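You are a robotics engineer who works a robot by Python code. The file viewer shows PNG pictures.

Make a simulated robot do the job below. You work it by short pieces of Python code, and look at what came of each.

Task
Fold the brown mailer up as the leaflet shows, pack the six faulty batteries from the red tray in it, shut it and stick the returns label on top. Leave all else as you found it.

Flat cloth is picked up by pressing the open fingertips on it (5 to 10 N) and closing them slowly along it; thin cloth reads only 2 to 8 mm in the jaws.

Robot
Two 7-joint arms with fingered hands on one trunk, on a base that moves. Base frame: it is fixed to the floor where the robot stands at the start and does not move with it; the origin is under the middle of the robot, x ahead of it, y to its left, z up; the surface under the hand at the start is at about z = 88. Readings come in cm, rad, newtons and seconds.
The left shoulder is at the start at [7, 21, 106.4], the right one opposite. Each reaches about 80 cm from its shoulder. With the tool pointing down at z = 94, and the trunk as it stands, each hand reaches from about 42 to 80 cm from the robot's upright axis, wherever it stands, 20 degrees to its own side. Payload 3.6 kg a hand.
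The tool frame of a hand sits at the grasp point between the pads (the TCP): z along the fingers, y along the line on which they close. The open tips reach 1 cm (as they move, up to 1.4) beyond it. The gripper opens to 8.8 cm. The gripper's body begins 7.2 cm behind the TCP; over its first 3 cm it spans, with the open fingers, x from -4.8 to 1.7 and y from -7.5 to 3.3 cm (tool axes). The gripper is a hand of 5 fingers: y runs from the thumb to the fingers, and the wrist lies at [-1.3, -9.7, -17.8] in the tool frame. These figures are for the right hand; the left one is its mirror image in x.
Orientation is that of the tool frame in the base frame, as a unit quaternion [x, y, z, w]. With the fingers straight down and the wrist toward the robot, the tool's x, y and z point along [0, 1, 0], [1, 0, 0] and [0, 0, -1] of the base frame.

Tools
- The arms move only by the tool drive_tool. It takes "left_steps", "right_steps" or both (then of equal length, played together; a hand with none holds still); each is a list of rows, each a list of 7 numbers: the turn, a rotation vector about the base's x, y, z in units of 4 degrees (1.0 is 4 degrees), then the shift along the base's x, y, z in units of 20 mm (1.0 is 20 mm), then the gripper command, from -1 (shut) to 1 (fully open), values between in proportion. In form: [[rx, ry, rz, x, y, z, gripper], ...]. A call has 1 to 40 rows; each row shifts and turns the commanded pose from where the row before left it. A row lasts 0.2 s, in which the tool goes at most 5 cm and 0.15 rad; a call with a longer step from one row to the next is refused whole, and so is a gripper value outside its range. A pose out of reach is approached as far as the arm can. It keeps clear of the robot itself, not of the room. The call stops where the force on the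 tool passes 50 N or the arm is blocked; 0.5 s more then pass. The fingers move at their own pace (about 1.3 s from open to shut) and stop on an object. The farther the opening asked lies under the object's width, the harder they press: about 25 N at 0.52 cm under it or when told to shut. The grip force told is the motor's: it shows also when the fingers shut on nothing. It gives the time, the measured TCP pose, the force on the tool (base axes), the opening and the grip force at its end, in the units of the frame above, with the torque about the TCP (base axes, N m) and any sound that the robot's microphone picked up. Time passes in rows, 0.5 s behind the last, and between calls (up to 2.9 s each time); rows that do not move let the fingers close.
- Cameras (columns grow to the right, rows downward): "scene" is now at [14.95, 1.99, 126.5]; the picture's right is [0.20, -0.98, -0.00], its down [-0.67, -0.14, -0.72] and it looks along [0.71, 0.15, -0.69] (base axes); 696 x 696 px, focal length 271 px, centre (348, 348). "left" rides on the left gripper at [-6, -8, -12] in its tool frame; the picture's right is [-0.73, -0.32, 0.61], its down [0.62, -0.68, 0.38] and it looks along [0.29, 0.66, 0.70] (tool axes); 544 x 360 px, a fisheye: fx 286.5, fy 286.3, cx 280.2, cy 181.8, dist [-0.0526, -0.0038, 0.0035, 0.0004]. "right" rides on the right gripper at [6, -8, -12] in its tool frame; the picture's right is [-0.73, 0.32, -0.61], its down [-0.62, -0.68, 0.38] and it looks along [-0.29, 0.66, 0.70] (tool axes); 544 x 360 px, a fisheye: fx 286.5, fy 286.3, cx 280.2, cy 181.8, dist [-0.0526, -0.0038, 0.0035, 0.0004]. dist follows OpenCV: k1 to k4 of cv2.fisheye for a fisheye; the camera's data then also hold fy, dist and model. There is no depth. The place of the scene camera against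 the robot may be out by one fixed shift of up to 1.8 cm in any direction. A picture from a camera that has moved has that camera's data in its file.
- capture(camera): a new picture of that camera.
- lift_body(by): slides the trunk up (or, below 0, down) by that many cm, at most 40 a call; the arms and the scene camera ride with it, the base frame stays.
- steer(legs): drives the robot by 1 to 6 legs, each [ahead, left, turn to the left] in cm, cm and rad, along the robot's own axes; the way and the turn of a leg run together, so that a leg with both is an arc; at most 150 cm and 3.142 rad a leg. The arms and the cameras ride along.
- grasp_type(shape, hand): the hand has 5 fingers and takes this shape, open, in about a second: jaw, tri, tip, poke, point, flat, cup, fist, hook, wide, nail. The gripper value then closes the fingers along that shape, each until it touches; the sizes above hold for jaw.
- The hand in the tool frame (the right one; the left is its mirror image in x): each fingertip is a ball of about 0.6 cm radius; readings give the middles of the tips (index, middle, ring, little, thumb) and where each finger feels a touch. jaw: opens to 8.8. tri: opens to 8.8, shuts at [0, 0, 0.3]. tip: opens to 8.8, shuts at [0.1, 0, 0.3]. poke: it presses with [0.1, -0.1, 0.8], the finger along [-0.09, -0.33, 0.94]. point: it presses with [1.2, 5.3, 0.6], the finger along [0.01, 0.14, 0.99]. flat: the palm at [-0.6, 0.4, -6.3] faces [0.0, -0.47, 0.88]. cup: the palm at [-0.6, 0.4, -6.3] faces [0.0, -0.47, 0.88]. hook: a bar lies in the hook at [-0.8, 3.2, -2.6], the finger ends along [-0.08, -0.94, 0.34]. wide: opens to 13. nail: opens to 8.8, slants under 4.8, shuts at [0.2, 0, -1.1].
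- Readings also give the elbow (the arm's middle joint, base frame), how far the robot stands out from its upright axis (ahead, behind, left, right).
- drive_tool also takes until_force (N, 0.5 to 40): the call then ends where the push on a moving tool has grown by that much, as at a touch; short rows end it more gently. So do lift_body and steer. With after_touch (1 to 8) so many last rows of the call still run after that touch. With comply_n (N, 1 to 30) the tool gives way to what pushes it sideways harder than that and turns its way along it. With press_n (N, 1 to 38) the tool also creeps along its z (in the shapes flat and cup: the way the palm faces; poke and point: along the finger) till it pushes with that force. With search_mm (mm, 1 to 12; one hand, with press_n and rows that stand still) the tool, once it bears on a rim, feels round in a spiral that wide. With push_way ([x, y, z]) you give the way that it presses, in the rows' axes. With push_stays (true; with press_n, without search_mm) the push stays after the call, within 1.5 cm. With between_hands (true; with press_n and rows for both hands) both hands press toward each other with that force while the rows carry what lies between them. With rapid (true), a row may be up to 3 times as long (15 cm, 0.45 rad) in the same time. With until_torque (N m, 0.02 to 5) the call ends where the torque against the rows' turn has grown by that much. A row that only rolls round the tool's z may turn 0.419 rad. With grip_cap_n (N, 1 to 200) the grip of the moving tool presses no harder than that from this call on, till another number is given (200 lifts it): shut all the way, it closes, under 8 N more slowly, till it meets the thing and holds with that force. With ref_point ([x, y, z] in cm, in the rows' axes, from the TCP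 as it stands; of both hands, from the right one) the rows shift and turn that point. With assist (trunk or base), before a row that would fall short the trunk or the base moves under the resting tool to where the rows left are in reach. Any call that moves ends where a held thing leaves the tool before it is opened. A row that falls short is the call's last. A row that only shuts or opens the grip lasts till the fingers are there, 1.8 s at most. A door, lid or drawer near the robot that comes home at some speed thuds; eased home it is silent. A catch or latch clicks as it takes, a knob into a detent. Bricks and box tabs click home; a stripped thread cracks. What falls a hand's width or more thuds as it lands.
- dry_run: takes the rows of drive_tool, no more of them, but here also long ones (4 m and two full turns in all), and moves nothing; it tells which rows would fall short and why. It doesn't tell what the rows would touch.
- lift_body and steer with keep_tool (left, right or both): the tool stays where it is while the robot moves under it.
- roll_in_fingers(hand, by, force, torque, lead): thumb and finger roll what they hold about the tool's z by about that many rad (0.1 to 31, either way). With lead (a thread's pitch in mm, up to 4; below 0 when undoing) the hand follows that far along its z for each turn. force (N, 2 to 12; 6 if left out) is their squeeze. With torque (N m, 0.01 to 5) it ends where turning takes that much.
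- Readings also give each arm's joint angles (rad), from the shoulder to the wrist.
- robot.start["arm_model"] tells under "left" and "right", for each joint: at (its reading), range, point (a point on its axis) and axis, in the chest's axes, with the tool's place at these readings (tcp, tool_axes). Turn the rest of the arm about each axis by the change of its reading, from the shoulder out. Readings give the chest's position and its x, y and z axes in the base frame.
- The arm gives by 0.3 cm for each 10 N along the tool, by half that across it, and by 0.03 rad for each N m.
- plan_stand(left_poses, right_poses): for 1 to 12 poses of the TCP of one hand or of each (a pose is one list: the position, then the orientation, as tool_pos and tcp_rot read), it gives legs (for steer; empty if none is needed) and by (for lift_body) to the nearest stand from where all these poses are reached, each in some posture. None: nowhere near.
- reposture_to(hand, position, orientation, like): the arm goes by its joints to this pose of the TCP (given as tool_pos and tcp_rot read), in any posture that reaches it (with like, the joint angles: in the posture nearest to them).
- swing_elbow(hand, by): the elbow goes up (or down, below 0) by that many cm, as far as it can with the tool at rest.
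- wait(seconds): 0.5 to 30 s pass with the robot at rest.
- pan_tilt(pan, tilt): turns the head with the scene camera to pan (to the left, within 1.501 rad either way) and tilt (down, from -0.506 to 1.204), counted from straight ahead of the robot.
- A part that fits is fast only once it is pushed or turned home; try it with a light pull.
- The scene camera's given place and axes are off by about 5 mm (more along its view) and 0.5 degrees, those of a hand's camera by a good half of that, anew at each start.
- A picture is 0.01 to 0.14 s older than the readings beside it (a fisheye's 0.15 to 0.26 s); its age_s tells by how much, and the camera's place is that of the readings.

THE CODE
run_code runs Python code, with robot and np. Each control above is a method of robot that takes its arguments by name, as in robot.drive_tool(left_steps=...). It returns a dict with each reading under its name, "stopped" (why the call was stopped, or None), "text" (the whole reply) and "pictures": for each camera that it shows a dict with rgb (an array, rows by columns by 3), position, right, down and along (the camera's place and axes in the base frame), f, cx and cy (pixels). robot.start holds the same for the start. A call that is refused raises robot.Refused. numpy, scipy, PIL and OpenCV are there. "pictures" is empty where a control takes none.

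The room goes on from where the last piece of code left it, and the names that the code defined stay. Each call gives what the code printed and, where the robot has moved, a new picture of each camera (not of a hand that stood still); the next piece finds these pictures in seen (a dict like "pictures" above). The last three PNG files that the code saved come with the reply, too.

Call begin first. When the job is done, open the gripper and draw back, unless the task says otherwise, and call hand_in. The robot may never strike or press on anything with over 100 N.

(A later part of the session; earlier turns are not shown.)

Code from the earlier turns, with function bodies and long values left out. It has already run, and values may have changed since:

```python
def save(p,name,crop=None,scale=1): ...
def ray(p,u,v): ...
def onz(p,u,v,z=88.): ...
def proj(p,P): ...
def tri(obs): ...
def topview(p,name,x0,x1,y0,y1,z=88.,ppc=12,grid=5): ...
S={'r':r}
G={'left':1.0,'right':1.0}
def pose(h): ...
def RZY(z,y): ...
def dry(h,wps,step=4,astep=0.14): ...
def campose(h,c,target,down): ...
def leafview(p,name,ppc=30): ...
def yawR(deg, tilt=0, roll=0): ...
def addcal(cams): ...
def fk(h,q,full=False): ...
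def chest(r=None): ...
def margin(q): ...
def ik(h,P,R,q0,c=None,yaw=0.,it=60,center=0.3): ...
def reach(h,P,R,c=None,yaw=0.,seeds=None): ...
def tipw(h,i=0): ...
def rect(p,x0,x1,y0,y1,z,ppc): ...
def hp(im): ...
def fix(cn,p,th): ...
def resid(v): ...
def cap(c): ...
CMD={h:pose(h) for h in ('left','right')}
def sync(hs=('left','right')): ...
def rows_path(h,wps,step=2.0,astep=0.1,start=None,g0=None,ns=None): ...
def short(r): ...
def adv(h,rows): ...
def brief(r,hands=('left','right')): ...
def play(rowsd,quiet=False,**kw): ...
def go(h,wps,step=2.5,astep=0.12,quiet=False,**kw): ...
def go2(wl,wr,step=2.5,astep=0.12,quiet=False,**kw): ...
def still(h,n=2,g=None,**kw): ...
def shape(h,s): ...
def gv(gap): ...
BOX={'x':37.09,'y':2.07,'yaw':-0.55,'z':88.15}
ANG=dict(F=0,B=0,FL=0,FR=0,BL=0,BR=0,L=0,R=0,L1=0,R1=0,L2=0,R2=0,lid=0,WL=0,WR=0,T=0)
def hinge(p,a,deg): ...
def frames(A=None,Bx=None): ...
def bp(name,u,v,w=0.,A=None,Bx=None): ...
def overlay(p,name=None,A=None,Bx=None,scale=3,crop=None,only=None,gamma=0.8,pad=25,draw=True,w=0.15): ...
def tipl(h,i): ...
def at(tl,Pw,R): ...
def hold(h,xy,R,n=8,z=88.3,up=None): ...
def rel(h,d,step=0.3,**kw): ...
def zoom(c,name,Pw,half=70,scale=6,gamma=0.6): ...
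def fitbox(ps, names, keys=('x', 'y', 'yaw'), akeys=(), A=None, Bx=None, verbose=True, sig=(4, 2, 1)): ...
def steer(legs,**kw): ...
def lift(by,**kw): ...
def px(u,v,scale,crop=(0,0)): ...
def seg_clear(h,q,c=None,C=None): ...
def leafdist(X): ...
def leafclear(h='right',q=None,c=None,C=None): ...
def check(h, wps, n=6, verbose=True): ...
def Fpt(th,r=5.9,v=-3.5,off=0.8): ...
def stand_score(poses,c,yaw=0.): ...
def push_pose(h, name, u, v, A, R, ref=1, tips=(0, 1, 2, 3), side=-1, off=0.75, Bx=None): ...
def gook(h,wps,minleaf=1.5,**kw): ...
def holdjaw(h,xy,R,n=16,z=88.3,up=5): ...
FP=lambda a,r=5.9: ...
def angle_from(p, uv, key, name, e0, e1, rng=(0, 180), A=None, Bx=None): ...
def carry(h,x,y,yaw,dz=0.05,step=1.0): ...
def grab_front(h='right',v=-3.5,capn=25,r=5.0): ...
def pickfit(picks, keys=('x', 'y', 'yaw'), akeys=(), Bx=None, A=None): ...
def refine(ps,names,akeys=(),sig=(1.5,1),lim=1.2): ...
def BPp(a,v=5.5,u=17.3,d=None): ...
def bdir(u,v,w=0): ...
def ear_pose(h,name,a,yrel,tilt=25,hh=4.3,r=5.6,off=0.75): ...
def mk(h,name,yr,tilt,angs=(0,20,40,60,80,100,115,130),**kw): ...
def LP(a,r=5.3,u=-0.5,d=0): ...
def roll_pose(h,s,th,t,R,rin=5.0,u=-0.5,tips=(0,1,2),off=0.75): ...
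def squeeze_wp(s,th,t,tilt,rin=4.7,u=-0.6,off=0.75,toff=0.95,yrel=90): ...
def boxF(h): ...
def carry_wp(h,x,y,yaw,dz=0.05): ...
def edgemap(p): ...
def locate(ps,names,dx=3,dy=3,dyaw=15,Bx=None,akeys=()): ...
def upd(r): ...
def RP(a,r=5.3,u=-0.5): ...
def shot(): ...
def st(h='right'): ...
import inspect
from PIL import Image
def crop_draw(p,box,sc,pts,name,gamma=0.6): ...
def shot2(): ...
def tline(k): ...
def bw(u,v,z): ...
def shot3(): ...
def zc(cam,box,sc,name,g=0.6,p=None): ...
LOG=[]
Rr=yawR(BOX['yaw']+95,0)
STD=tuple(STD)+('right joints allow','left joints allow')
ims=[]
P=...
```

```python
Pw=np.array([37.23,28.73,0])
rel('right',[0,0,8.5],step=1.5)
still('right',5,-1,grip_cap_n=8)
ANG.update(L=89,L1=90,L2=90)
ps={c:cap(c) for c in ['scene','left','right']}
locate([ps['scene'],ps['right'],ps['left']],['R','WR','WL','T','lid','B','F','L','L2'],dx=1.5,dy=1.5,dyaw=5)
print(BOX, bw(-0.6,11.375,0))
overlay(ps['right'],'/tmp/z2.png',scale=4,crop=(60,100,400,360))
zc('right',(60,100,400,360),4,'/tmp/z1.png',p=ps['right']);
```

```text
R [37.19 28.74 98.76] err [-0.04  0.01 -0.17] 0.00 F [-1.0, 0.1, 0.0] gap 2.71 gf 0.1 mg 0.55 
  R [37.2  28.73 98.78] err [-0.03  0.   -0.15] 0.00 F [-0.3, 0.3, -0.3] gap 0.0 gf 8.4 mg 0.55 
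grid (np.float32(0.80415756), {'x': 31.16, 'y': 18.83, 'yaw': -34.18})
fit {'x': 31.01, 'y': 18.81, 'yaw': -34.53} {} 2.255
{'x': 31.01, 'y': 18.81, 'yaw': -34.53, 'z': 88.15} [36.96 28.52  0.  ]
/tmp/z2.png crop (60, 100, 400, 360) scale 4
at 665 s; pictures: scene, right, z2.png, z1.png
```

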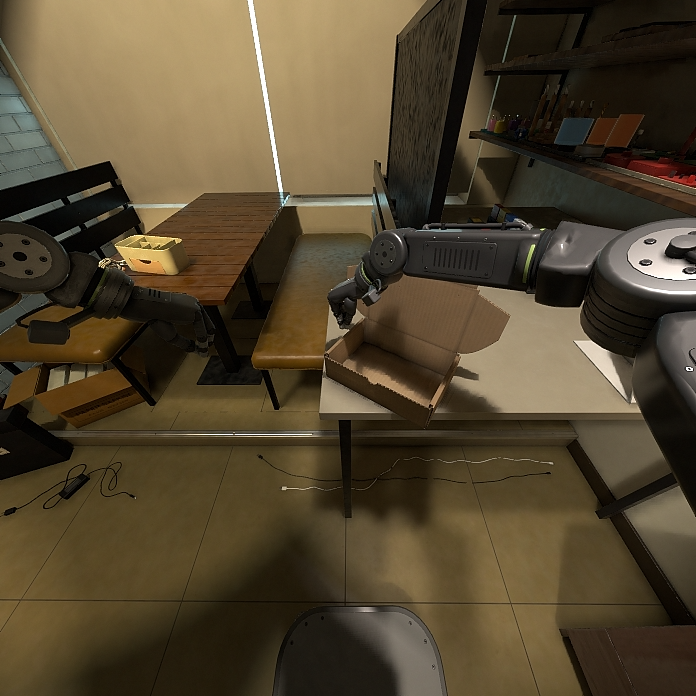

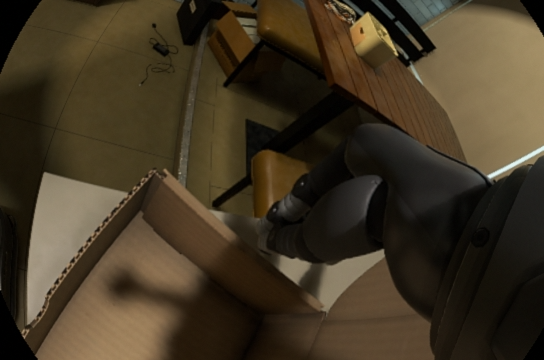

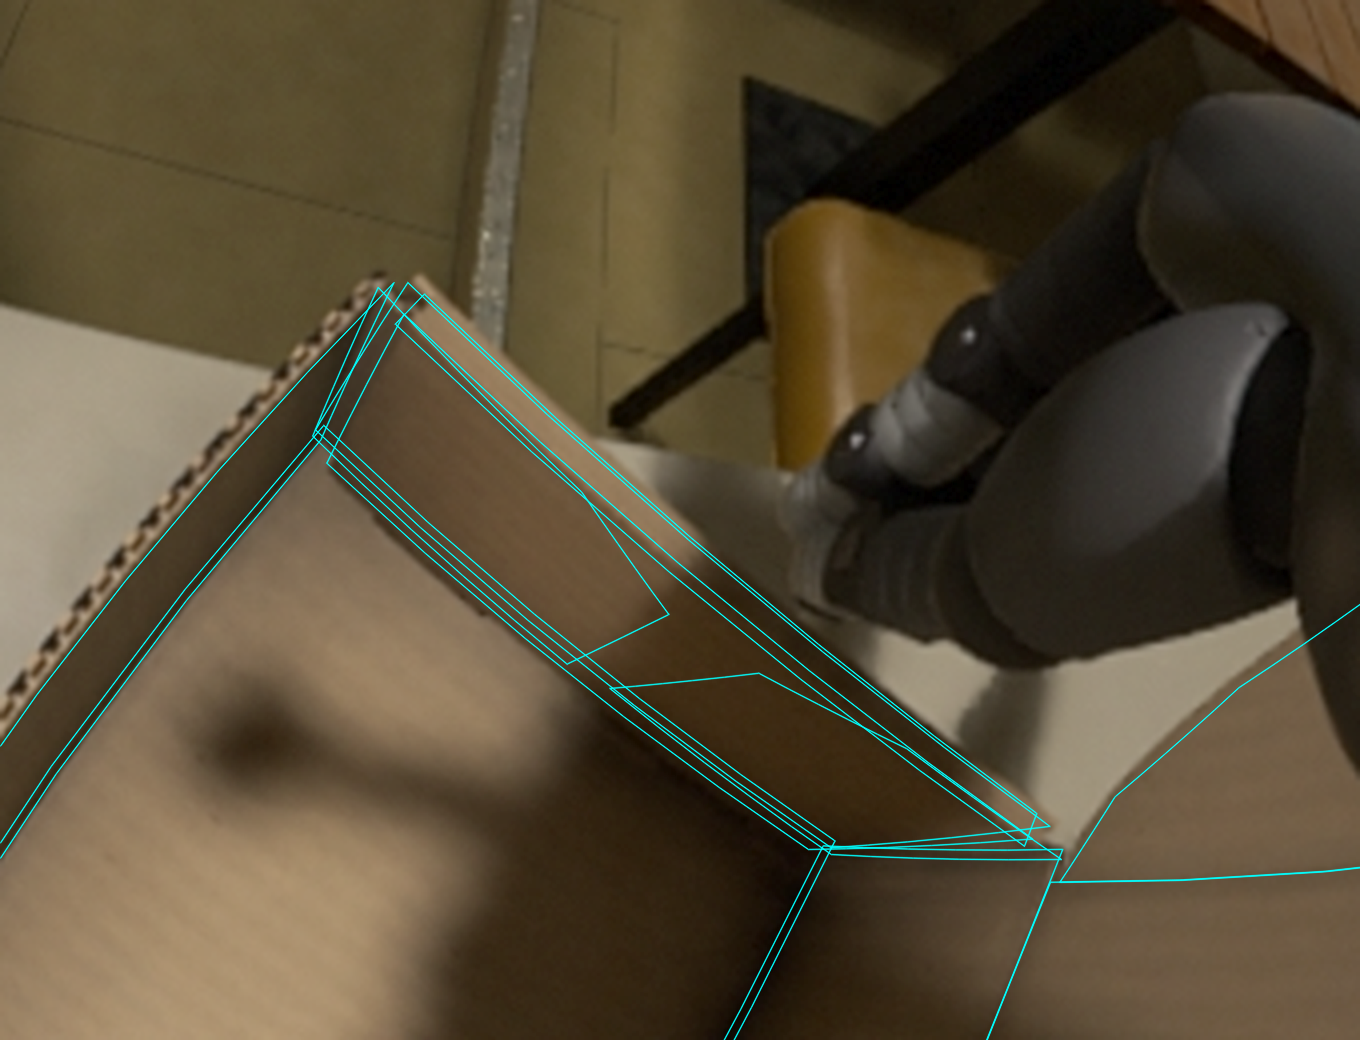

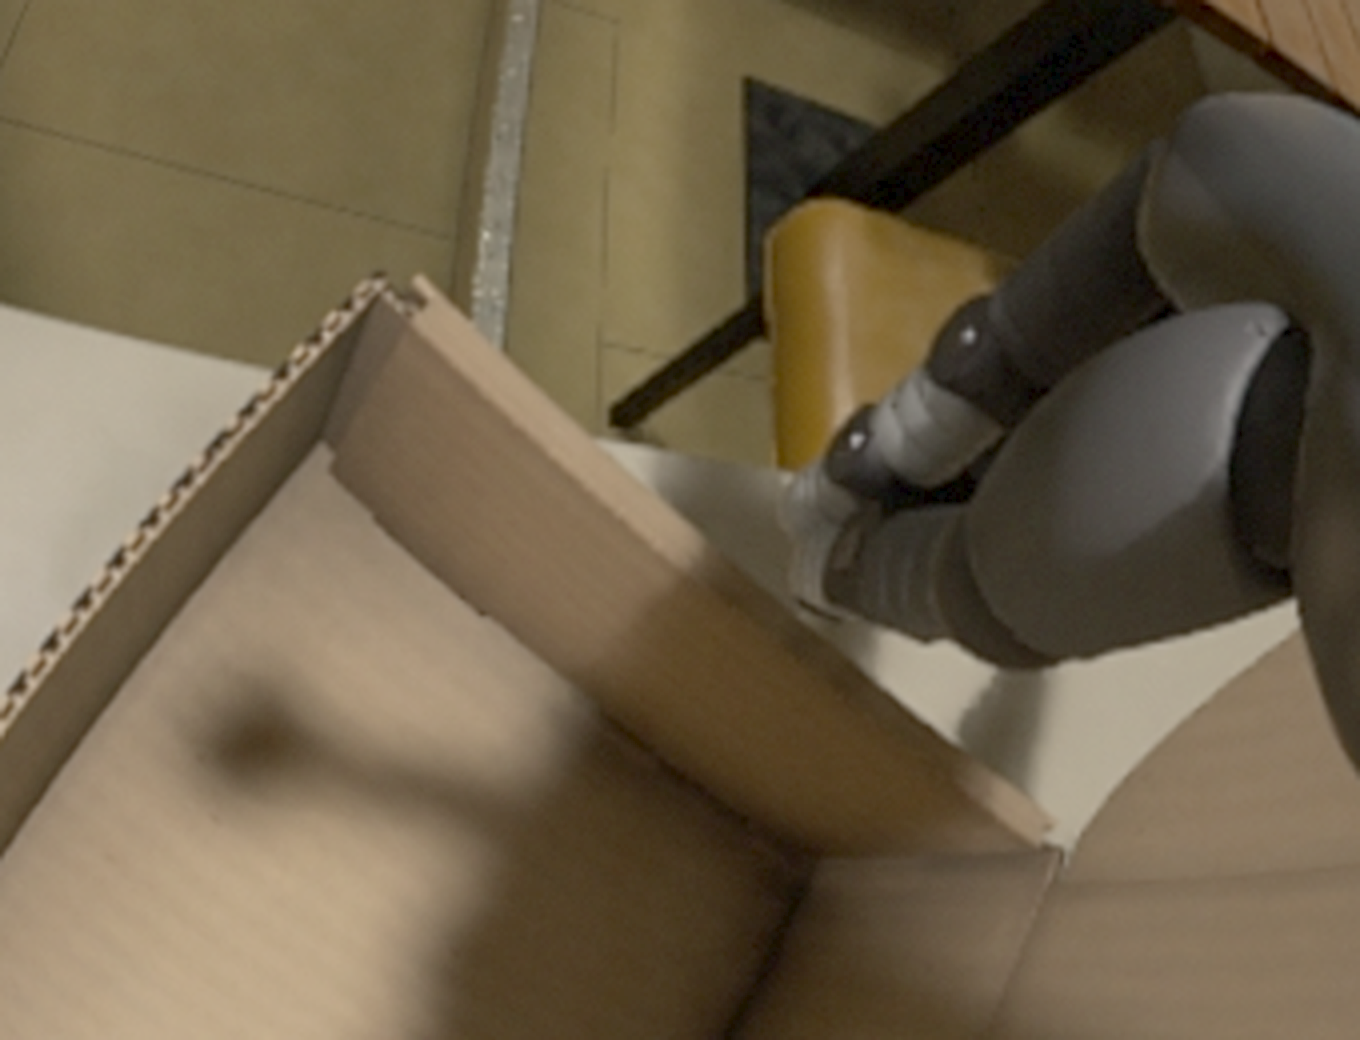

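```python
Rp=yawR(BOX['yaw']+90,0)
go('right',[(bw(-0.8,11.35,97.2),Rp,-1)],step=0.8,quiet=True)
go('right',[(bw(-0.8,11.35,95.6),Rp,-1)],step=0.15,until_force=2)
sync(['right'])
ims=[zc('right',(120,130,330,300),3,None)]
for k in range(5):
    rel('right',[0,0,-0.22],step=0.1)
    ims.append(zc('right',(120,130,330,300),3,None))
    if S['r']['right_wrist_force'][2]>16: break
while len(ims)<6: ims.append(ims[-1]*0)
Image.fromarray(np.vstack([np.hstack(ims[:3]),np.hstack(ims[3:])])).save('/tmp/z1.png')
```

```text
EXTRA {'stopped in row 6 (right hand)': "the force on the tool changed by as much as was asked; the commanded pose now lies on the row's line, as far along as the tool got"}
STOPPED: stopped in row 6 (right hand): the force on the tool changed by as much as was asked; the commanded pose now lies on the row's line, as far along as the tool got
  R [36.6  28.68 96.48] err [0. 0. 0.] 0.00 F [-0.3, 0.2, 0.1] gap 0.0 gf 8.1 mg 0.49 
  R [36.65 28.68 96.55] err [0.05 0.   0.29] 0.00 F [0.2, 0.2, 3.2] gap 0.0 gf 7.8 mg 0.49 ('touch', [None, [-0.62, 0.01, 0.6], None, None, None])
  R [36.68 28.72 96.34] err [0.08 0.04 0.3 ] 0.00 F [0.4, 0.0, 6.8] gap 0.0 gf 8.7 mg 0.49 ('touch', [None, [-0.56, 0.0, 0.63], None, None, None])
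  R [36.72 28.71 96.22] err [0.12 0.03 0.4 ] 0.00 F [2.7, -0.2, 8.3] gap 0.0 gf 7.1 mg 0.49 ('touch', [None, [-0.61, -0.11, 0.66], None, None, None])
  R [36.7  28.7  96.26] err [0.1  0.02 0.66] 0.01 F [-0.4, 0.4, 13.3] gap 0.0 gf 5.5 mg 0.49 ('touch', [[0.61, 0.28, 0.71], None, None, None, None])
  R [36.71 28.73 96.25] err [0.11 0.05 0.87] 0.01 F [-0.3, 0.8, 16.4] gap 0.0 gf 4.5 mg 0.50 ('touch', [[0.77, 0.31, 0.82], None, None, None, None])
at 675 s; pictures: scene, right, z1.png
```

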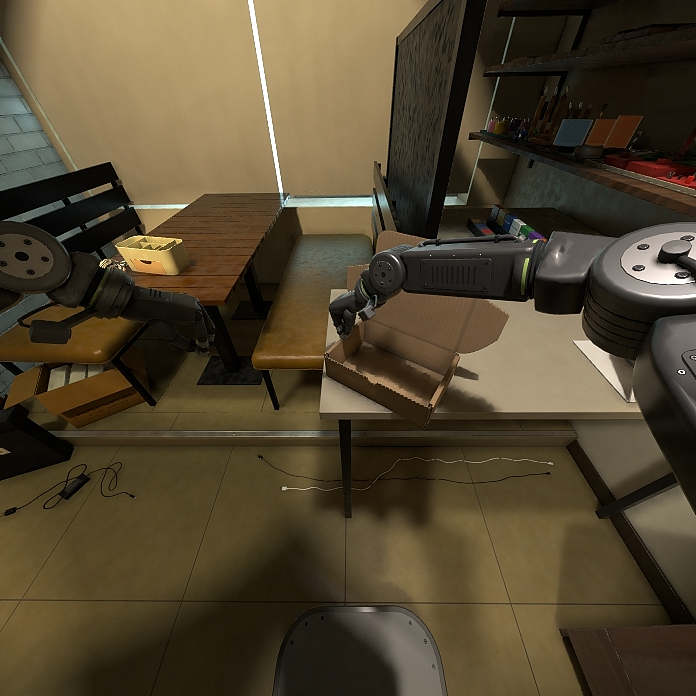

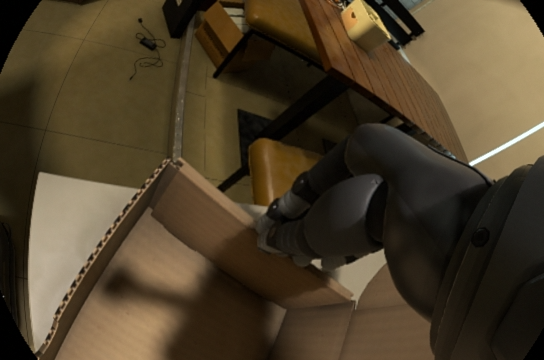

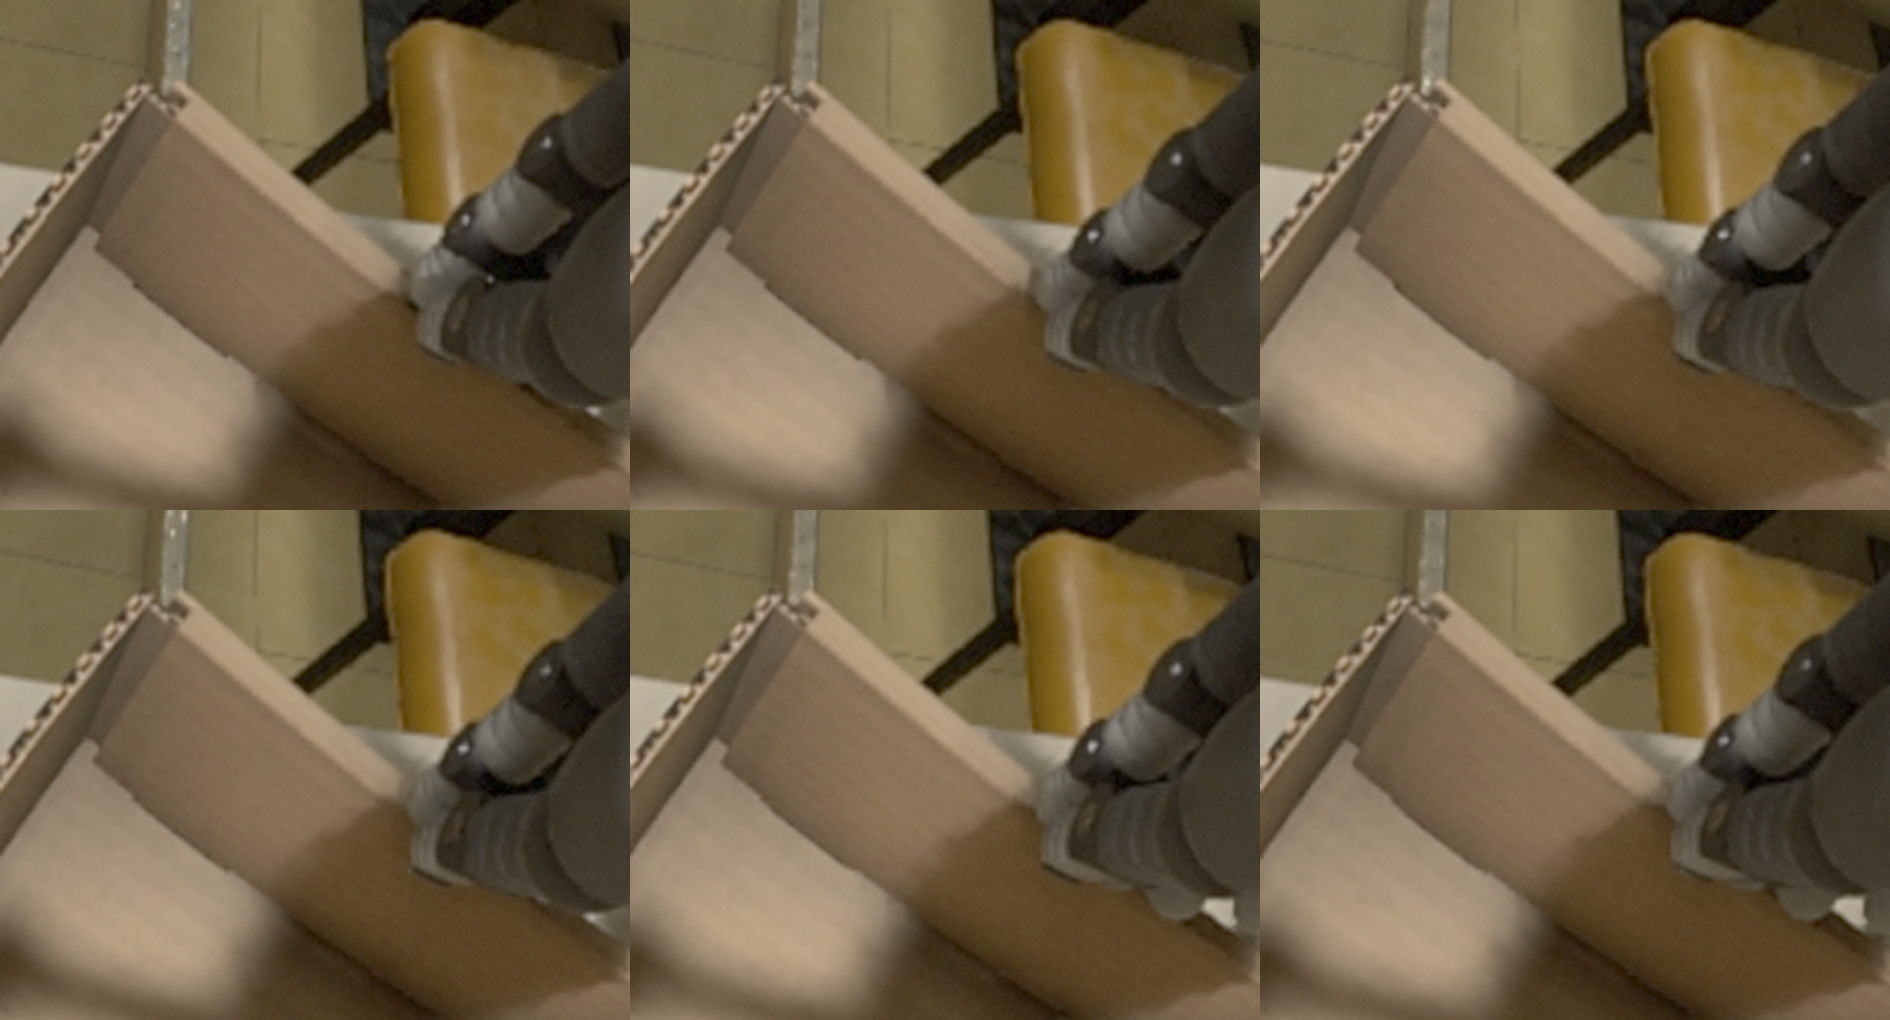

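```python
rel('right',[0,0,1.5],step=0.3); sync(['right'])
rel('right',[0,0,4],step=1.5)
print([l for t in LOG for l in t.split('\n') if not l.startswith(STD) and l.strip()])
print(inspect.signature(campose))
# right hand inside the box, looking at the left wall
for yrel,tilt,v,u in [(90,0,-2,0),(90,15,0,0),(70,10,-1,0),(60,10,-1,-1)]:
    R=yawR(BOX['yaw']+yrel,tilt); P=bw(u,v,90)
    c=P+R.apply([6,-8,-12]); 
    d=c-bw(0,0,c[2]); cu,cv=d@np.array(bdir(1,0,0)),d@np.array(bdir(0,1,0))
    print(yrel,tilt,'cam uvz',round(cu,1),round(cv,1),round(c[2],1))
    check('right',[(P+[0,0,11],R),(P,R)])
```

```text
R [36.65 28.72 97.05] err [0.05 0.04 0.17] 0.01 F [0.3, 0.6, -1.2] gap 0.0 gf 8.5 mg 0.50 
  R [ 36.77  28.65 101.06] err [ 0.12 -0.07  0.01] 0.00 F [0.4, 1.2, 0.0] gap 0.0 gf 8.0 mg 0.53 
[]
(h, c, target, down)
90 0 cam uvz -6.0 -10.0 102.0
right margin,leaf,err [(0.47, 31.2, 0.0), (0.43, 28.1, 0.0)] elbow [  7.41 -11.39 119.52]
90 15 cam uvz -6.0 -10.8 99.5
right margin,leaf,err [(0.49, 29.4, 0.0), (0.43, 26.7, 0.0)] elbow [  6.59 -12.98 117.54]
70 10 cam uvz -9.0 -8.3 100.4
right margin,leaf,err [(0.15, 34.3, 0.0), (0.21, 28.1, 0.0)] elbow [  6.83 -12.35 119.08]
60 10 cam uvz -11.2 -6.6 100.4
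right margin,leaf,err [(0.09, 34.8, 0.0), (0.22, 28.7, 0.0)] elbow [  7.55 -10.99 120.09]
at 678 s; pictures: scene, right
```

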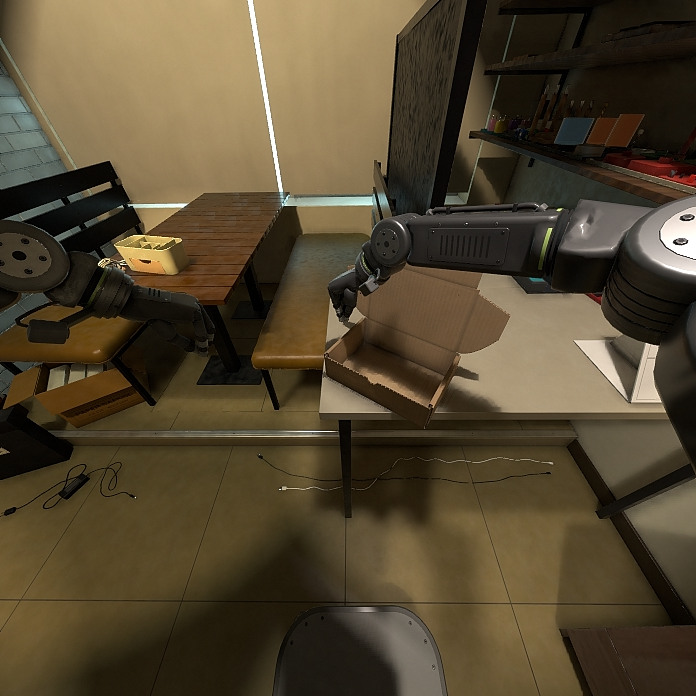

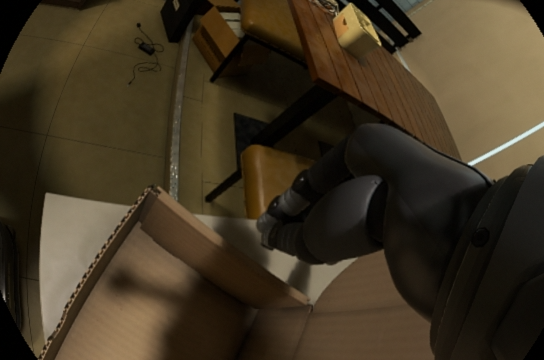

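```python
R=yawR(BOX['yaw']+90,18); P=bw(0.5,4,90)
gook('right',[(P+[0,0,11],R,-1),(P,R,-1)],step=1.5)
acc=np.mean([cap('right')['rgb'].astype(float) for _ in range(4)],0)
p=cap('right'); p=dict(p); p['rgb']=acc.astype(np.uint8)
uv=np.ravel(proj(p,bw(-3.87,11,88.3))); print(uv)
b=(int(uv[0])-60,int(uv[1])-50,int(uv[0])+60,int(uv[1])+50)
zc('right',b,11,'/tmp/z1.png',p=p);
```

```text
R [33.76 21.65 89.91] err [ 0.07 -0.17 -0.09] 0.00 F [1.0, 0.1, -0.6] gap 0.0 gf 7.5 mg 0.43 
[230.15 142.89]
at 685 s; pictures: scene, right, z1.png
```

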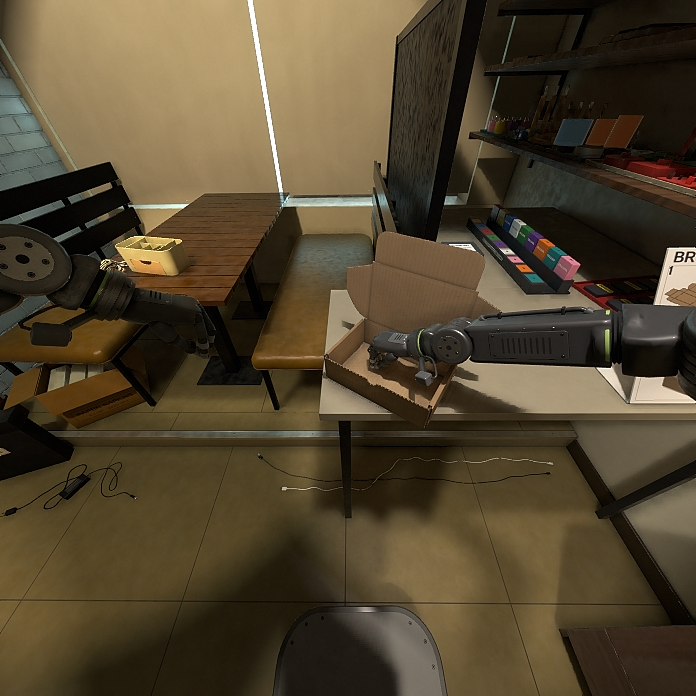

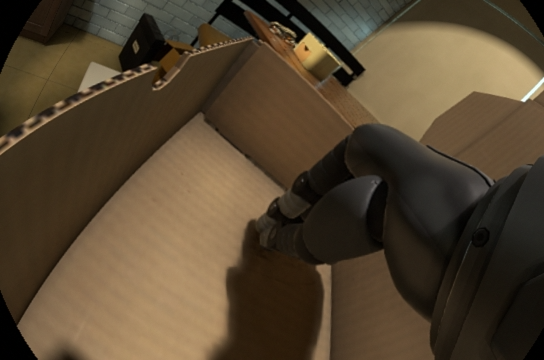

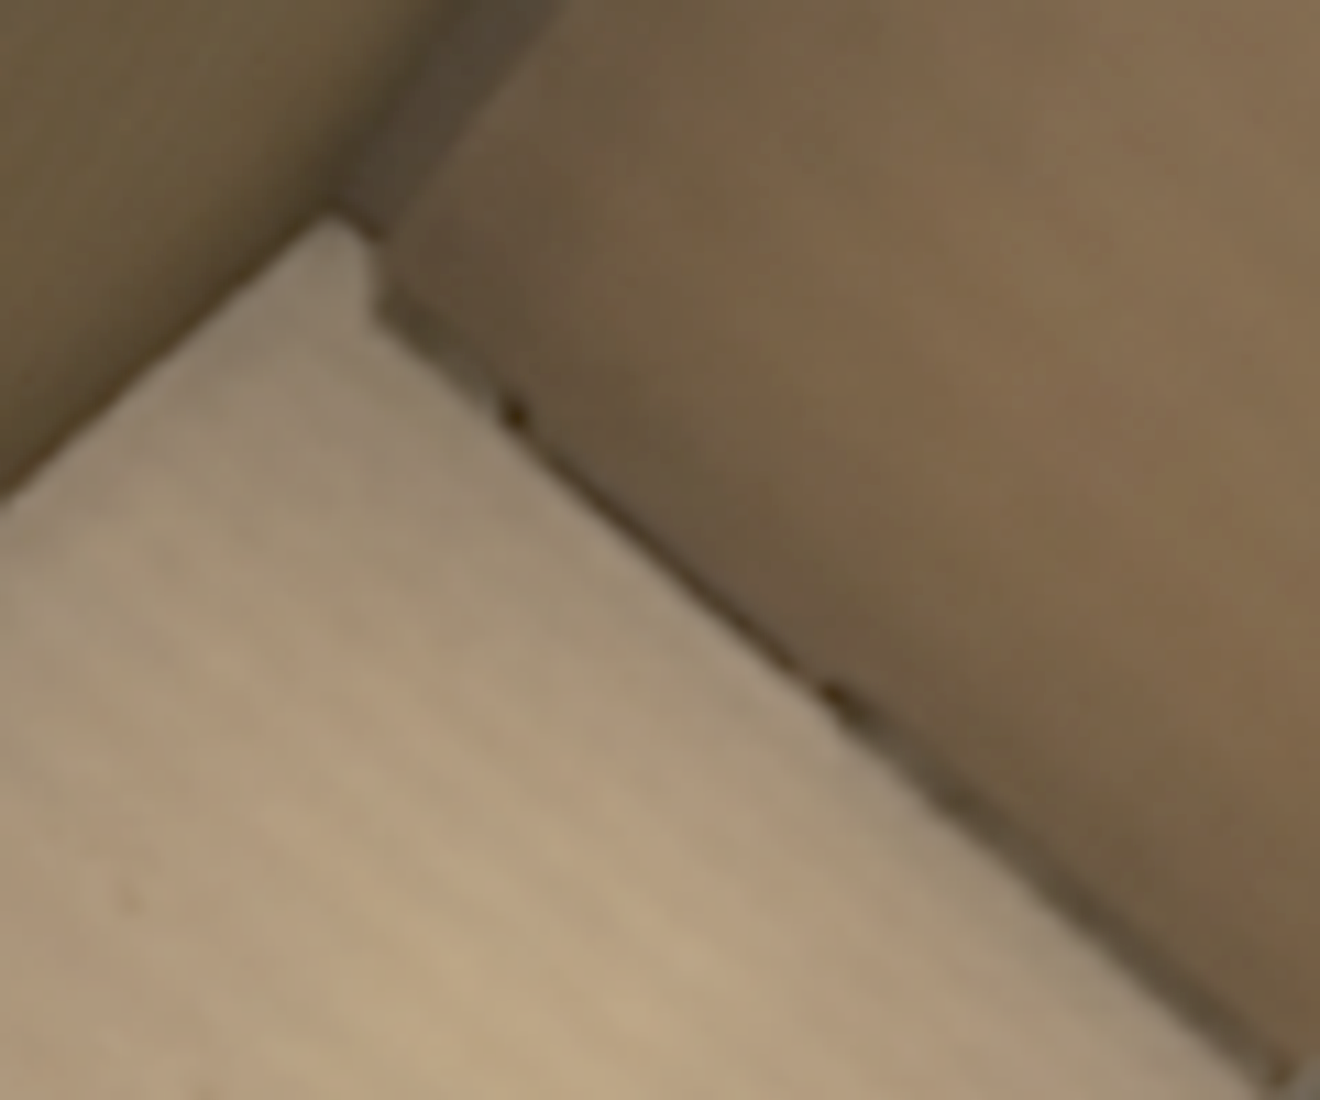

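```python
R=yawR(BOX['yaw']+90,18)
go('right',[(bw(0.5,1.5,90),R,-1)],step=0.8,quiet=True)
print(tline('left_fingertips'))
for yrel in (-30,-45,-60):
    Rl=yawR(BOX['yaw']+yrel,0)
    print(yrel); check('left',[(bw(-2,16,103),Rl),(bw(-2,11.3,96),Rl)])
```

```text
left_fingertips: [[-0.56, 0.2, 0.35], [1.01, 0.14, 0.24], [2.29, 0.26, -0.01], [3.5, 0.35, -1.0], [0.15, -0.07, 0.08]]
-30
left margin,leaf,err [(0.43, 58.2, 0.0), (0.48, 54.4, 0.0)] elbow [ 10.89  57.34 118.82]
-45
left margin,leaf,err [(0.24, 58.2, 0.0), (0.28, 54.4, 0.0)] elbow [ 11.53  55.75 117.43]
-60
left margin,leaf,err [(0.0, 58.2, 0.4), (0.05, 54.4, 0.0)] elbow [ 12.26  52.76 116.82]
at 689 s; pictures: scene, right
```

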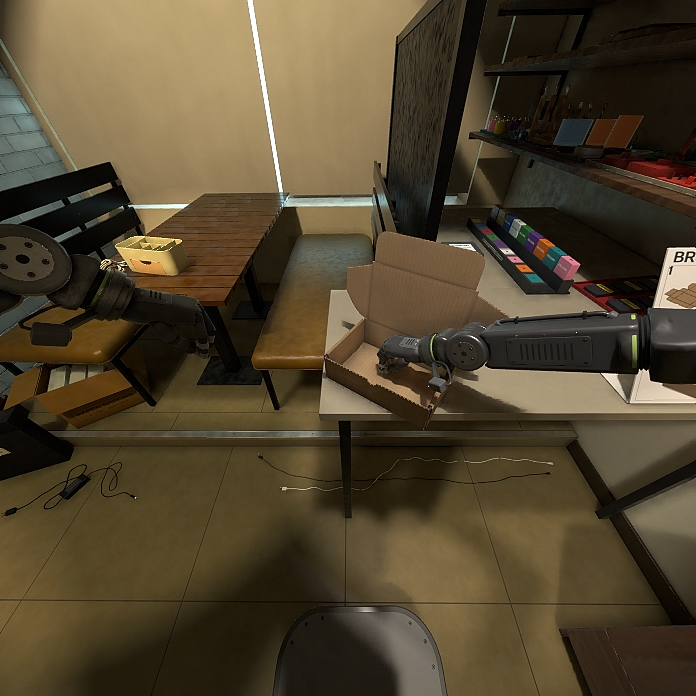

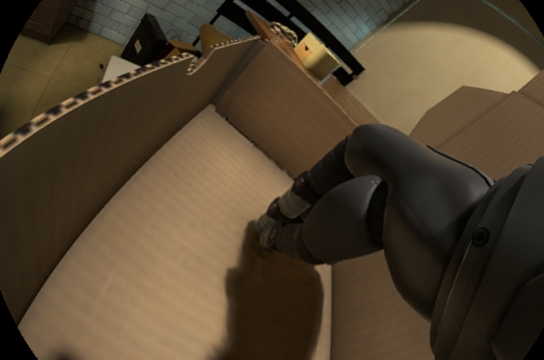

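```python
ti=np.array([-0.56,0.2,0.35]); tm=np.array([1.01,0.14,0.24])
for roll in (-15,15):
    Rl=yawR(BOX['yaw']-45,0,roll); print(roll,(Rl.apply(tm)-Rl.apply(ti))[2])
roll=15 if (yawR(0,0,15).apply(tm)-yawR(0,0,15).apply(ti))[2]>0.3 else -15
Rl=yawR(BOX['yaw']-45,0,roll)
def tipat(v,z,u=-3): return bw(u,v,z)-Rl.apply(ti)
gook('left',[(tipat(18,104),Rl,-1),(tipat(11.35,97.5),Rl,-1)],step=2)
def foot():
    acc=np.mean([cap('right')['rgb'].astype(float) for _ in range(3)],0)
    p=dict(cap('right')); p['rgb']=acc.astype(np.uint8)
    uv=np.ravel(proj(p,bw(-3.87,11,88.3)))
    b=(int(uv[0])-30,int(uv[1])-30,int(uv[0])+30,int(uv[1])+30)
    return zc('right',b,10,None,p=p)
ims=[foot()]
go('left',[(tipat(11.35,95.5),Rl,-1)],step=0.15,until_force=2); sync(['left'])
print(tipw('left',0))
ims.append(foot())
for k in range(4):
    rel('left',[0,0,-0.3],step=0.1); print(tipw('left',0))
    ims.append(foot())
    if S['r']['left_wrist_force'][2]>18: break
while len(ims)<6: ims.append(ims[-1]*0)
Image.fromarray(np.vstack([np.hstack(ims[:3]),np.hstack(ims[3:])])).save('/tmp/z1.png')
```

```text
-15 -0.30009405991916005
15 0.5125977417027551
  L [35.41 30.02 97.93] err [ 0.03 -0.12 -0.05] 0.00 F [0.0, -0.7, -0.4] gap 0.0 gf 8.0 mg 0.68 
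  EXTRA {'stopped in row 12 (left hand)': "the force on the tool changed by as much as was asked; the commanded pose now lies on the row's line, as far along as the tool got"}
STOPPED: stopped in row 12 (left hand): the force on the tool changed by as much as was asked; the commanded pose now lies on the row's line, as far along as the tool got
  L [35.55 30.03 96.77] err [0. 0. 0.] 0.00 F [-0.4, -0.7, -0.4] gap 0.0 gf 8.1 mg 0.68 
[35.14 29.75 96.29]
  L [35.54 30.02 96.68] err [-0.01 -0.01  0.21] 0.00 F [0.6, -1.3, 5.1] gap 0.0 gf 7.6 mg 0.68 
[35.13 29.74 96.2 ]
  L [35.38 30.06 96.38] err [-0.17  0.03  0.21] 0.00 F [-0.3, -1.6, 7.3] gap 0.0 gf 7.4 mg 0.69 ('touch', [[-0.29, 0.14, 0.65], None, None, None, None])
[34.91 29.87 95.93]
  L [35.39 30.04 96.33] err [-0.16  0.01  0.46] 0.00 F [0.1, -0.3, 10.6] gap 0.0 gf 4.5 mg 0.68 ('touch', [[-0.47, 0.03, 0.74], None, None, None, [0.01, -0.22, 0.75]])
[34.9  29.97 95.85]
  L [35.49 30.03 96.07] err [-0.06  0.    0.5 ] 0.01 F [-0.7, 1.0, 14.9] gap 0.0 gf 6.3 mg 0.68 ('touch', [[-0.47, -0.12, 0.59], None, None, None, [0.16, -0.34, 0.69]])
[35.   29.96 95.59]
at 707 s; pictures: scene, left, z1.png
```

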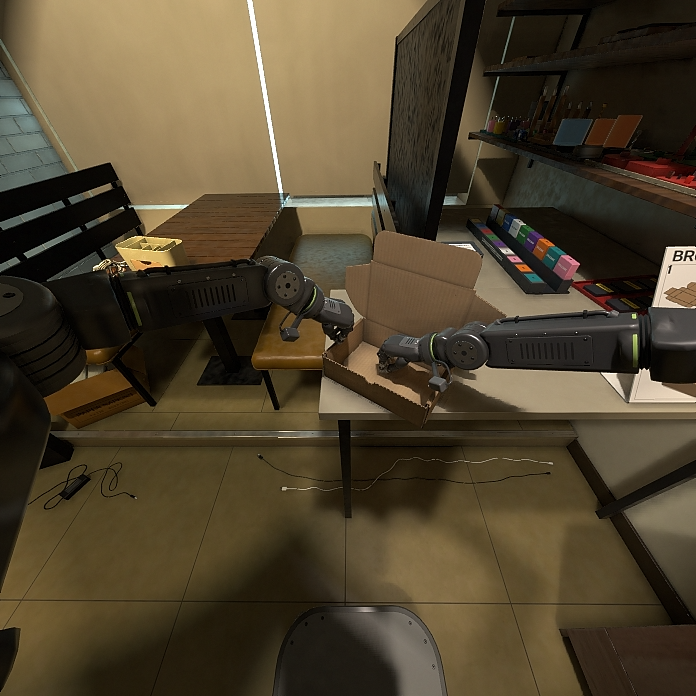

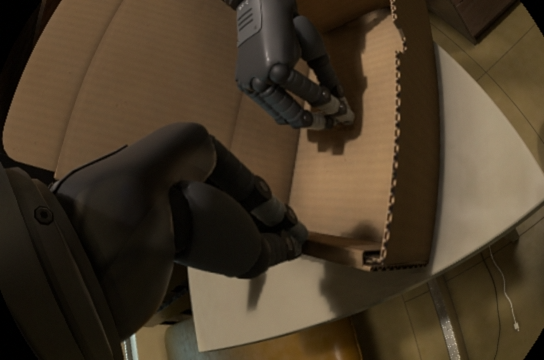

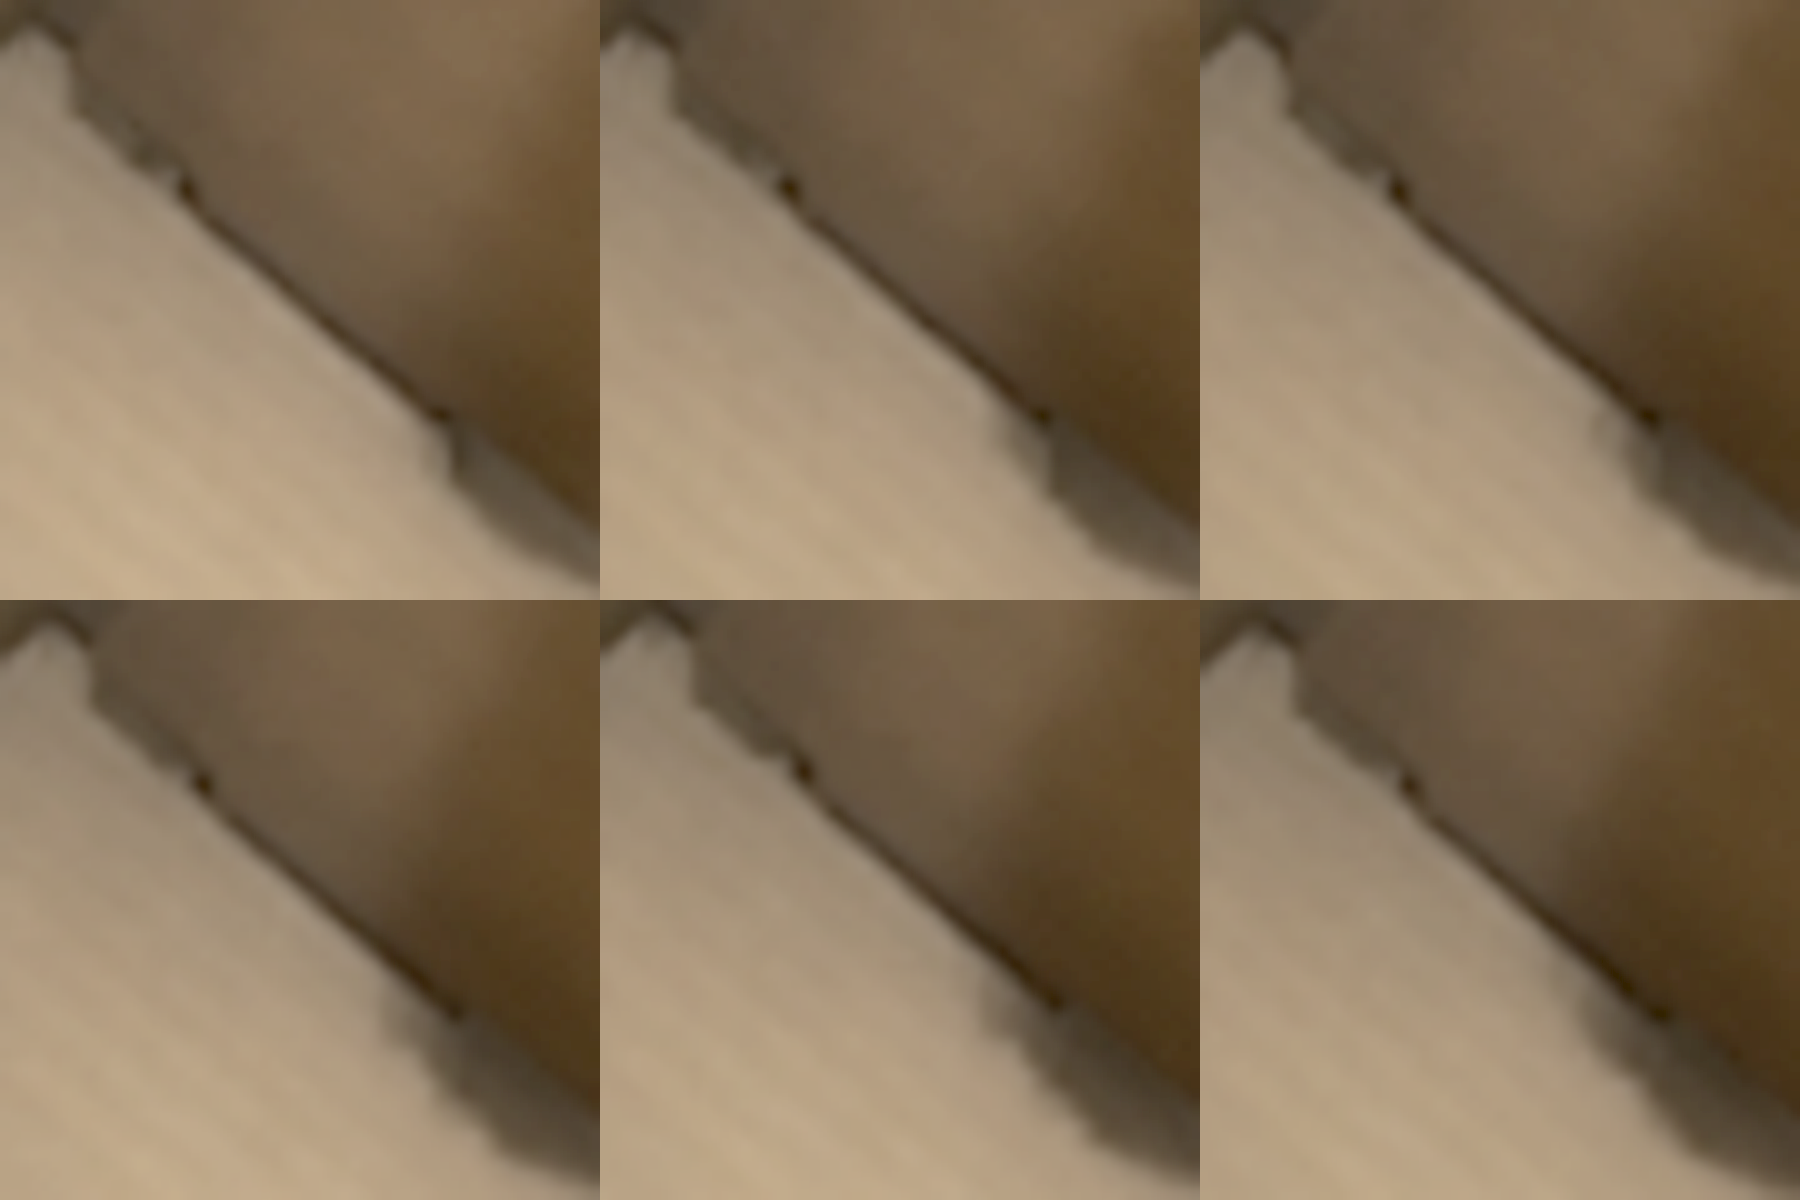

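```python
rel('left',[0,0,1.6],step=0.3); sync(['left'])
rel('left',[0,0,6],step=1.5)
R=yawR(BOX['yaw']+90,18)
gook('right',[(bw(0,1.5,102),R,-1),(np.array([16,0,104.]),yawR(30,0),-1)],step=2.5)
ps={c:cap(c) for c in ['scene','left','right']}
locate([ps['scene'],ps['right'],ps['left']],['R','WR','WL','T','lid','B','F','L','L2','R2'],dx=1.5,dy=1.5,dyaw=5)
overlay(ps['scene'],'/tmp/z3.png',scale=5)
def bpose(Bx,u,v,z):
    c,s=np.cos(np.radians(Bx['yaw'])),np.sin(np.radians(Bx['yaw']))
    return np.array([Bx['x']+c*u-s*v,Bx['y']+s*u+c*v,z])
T=dict(x=37,y=10,yaw=0)
w=[(bpose(BOX,-7.6,1,100),yawR(BOX['yaw'],0)),(bpose(BOX,-7.6,1,91.5),yawR(BOX['yaw'],0)),(bpose(T,-7.6,1,91.5),yawR(8,0))]
check('left',w)
for cy in (26,15,5): print(cy,stand_score({'left':w},[-25,cy,115]),stand_score({'left':w},[-30,cy,115]))
```

```text
L [35.46 30.11 97.2 ] err [-0.09  0.08  0.03] 0.00 F [0.8, 0.1, -0.2] gap 0.0 gf 8.7 mg 0.70 
  L [ 35.34  30.16 102.99] err [-0.12  0.05 -0.21] 0.00 F [-0.1, -0.1, -0.6] gap 0.0 gf 8.4 mg 0.59 
  R [ 15.98   0.07 103.95] err [-0.02  0.07 -0.05] 0.01 F [0.0, -0.3, 0.9] gap 0.0 gf 8.3 mg 0.18 
grid (np.float32(0.8264148), {'x': 32.510000000000005, 'y': 18.81, 'yaw': -30.53})
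fit {'x': 32.33, 'y': 18.84, 'yaw': -27.95} {} 2.273
fit rejected
/tmp/z3.png crop (299, 201, 527, 443) scale 5
left margin,leaf,err [(0.44, 48.9, 0.0), (0.43, 48.6, 0.0), (0.15, 31.5, 0.0)] elbow [ 10.77  36.99 119.15]
26 [0.15] [0.11]
15 [0.25] [0.27]
5 [0.24] [0.28]
at 717 s; pictures: scene, right, left, z3.png
```

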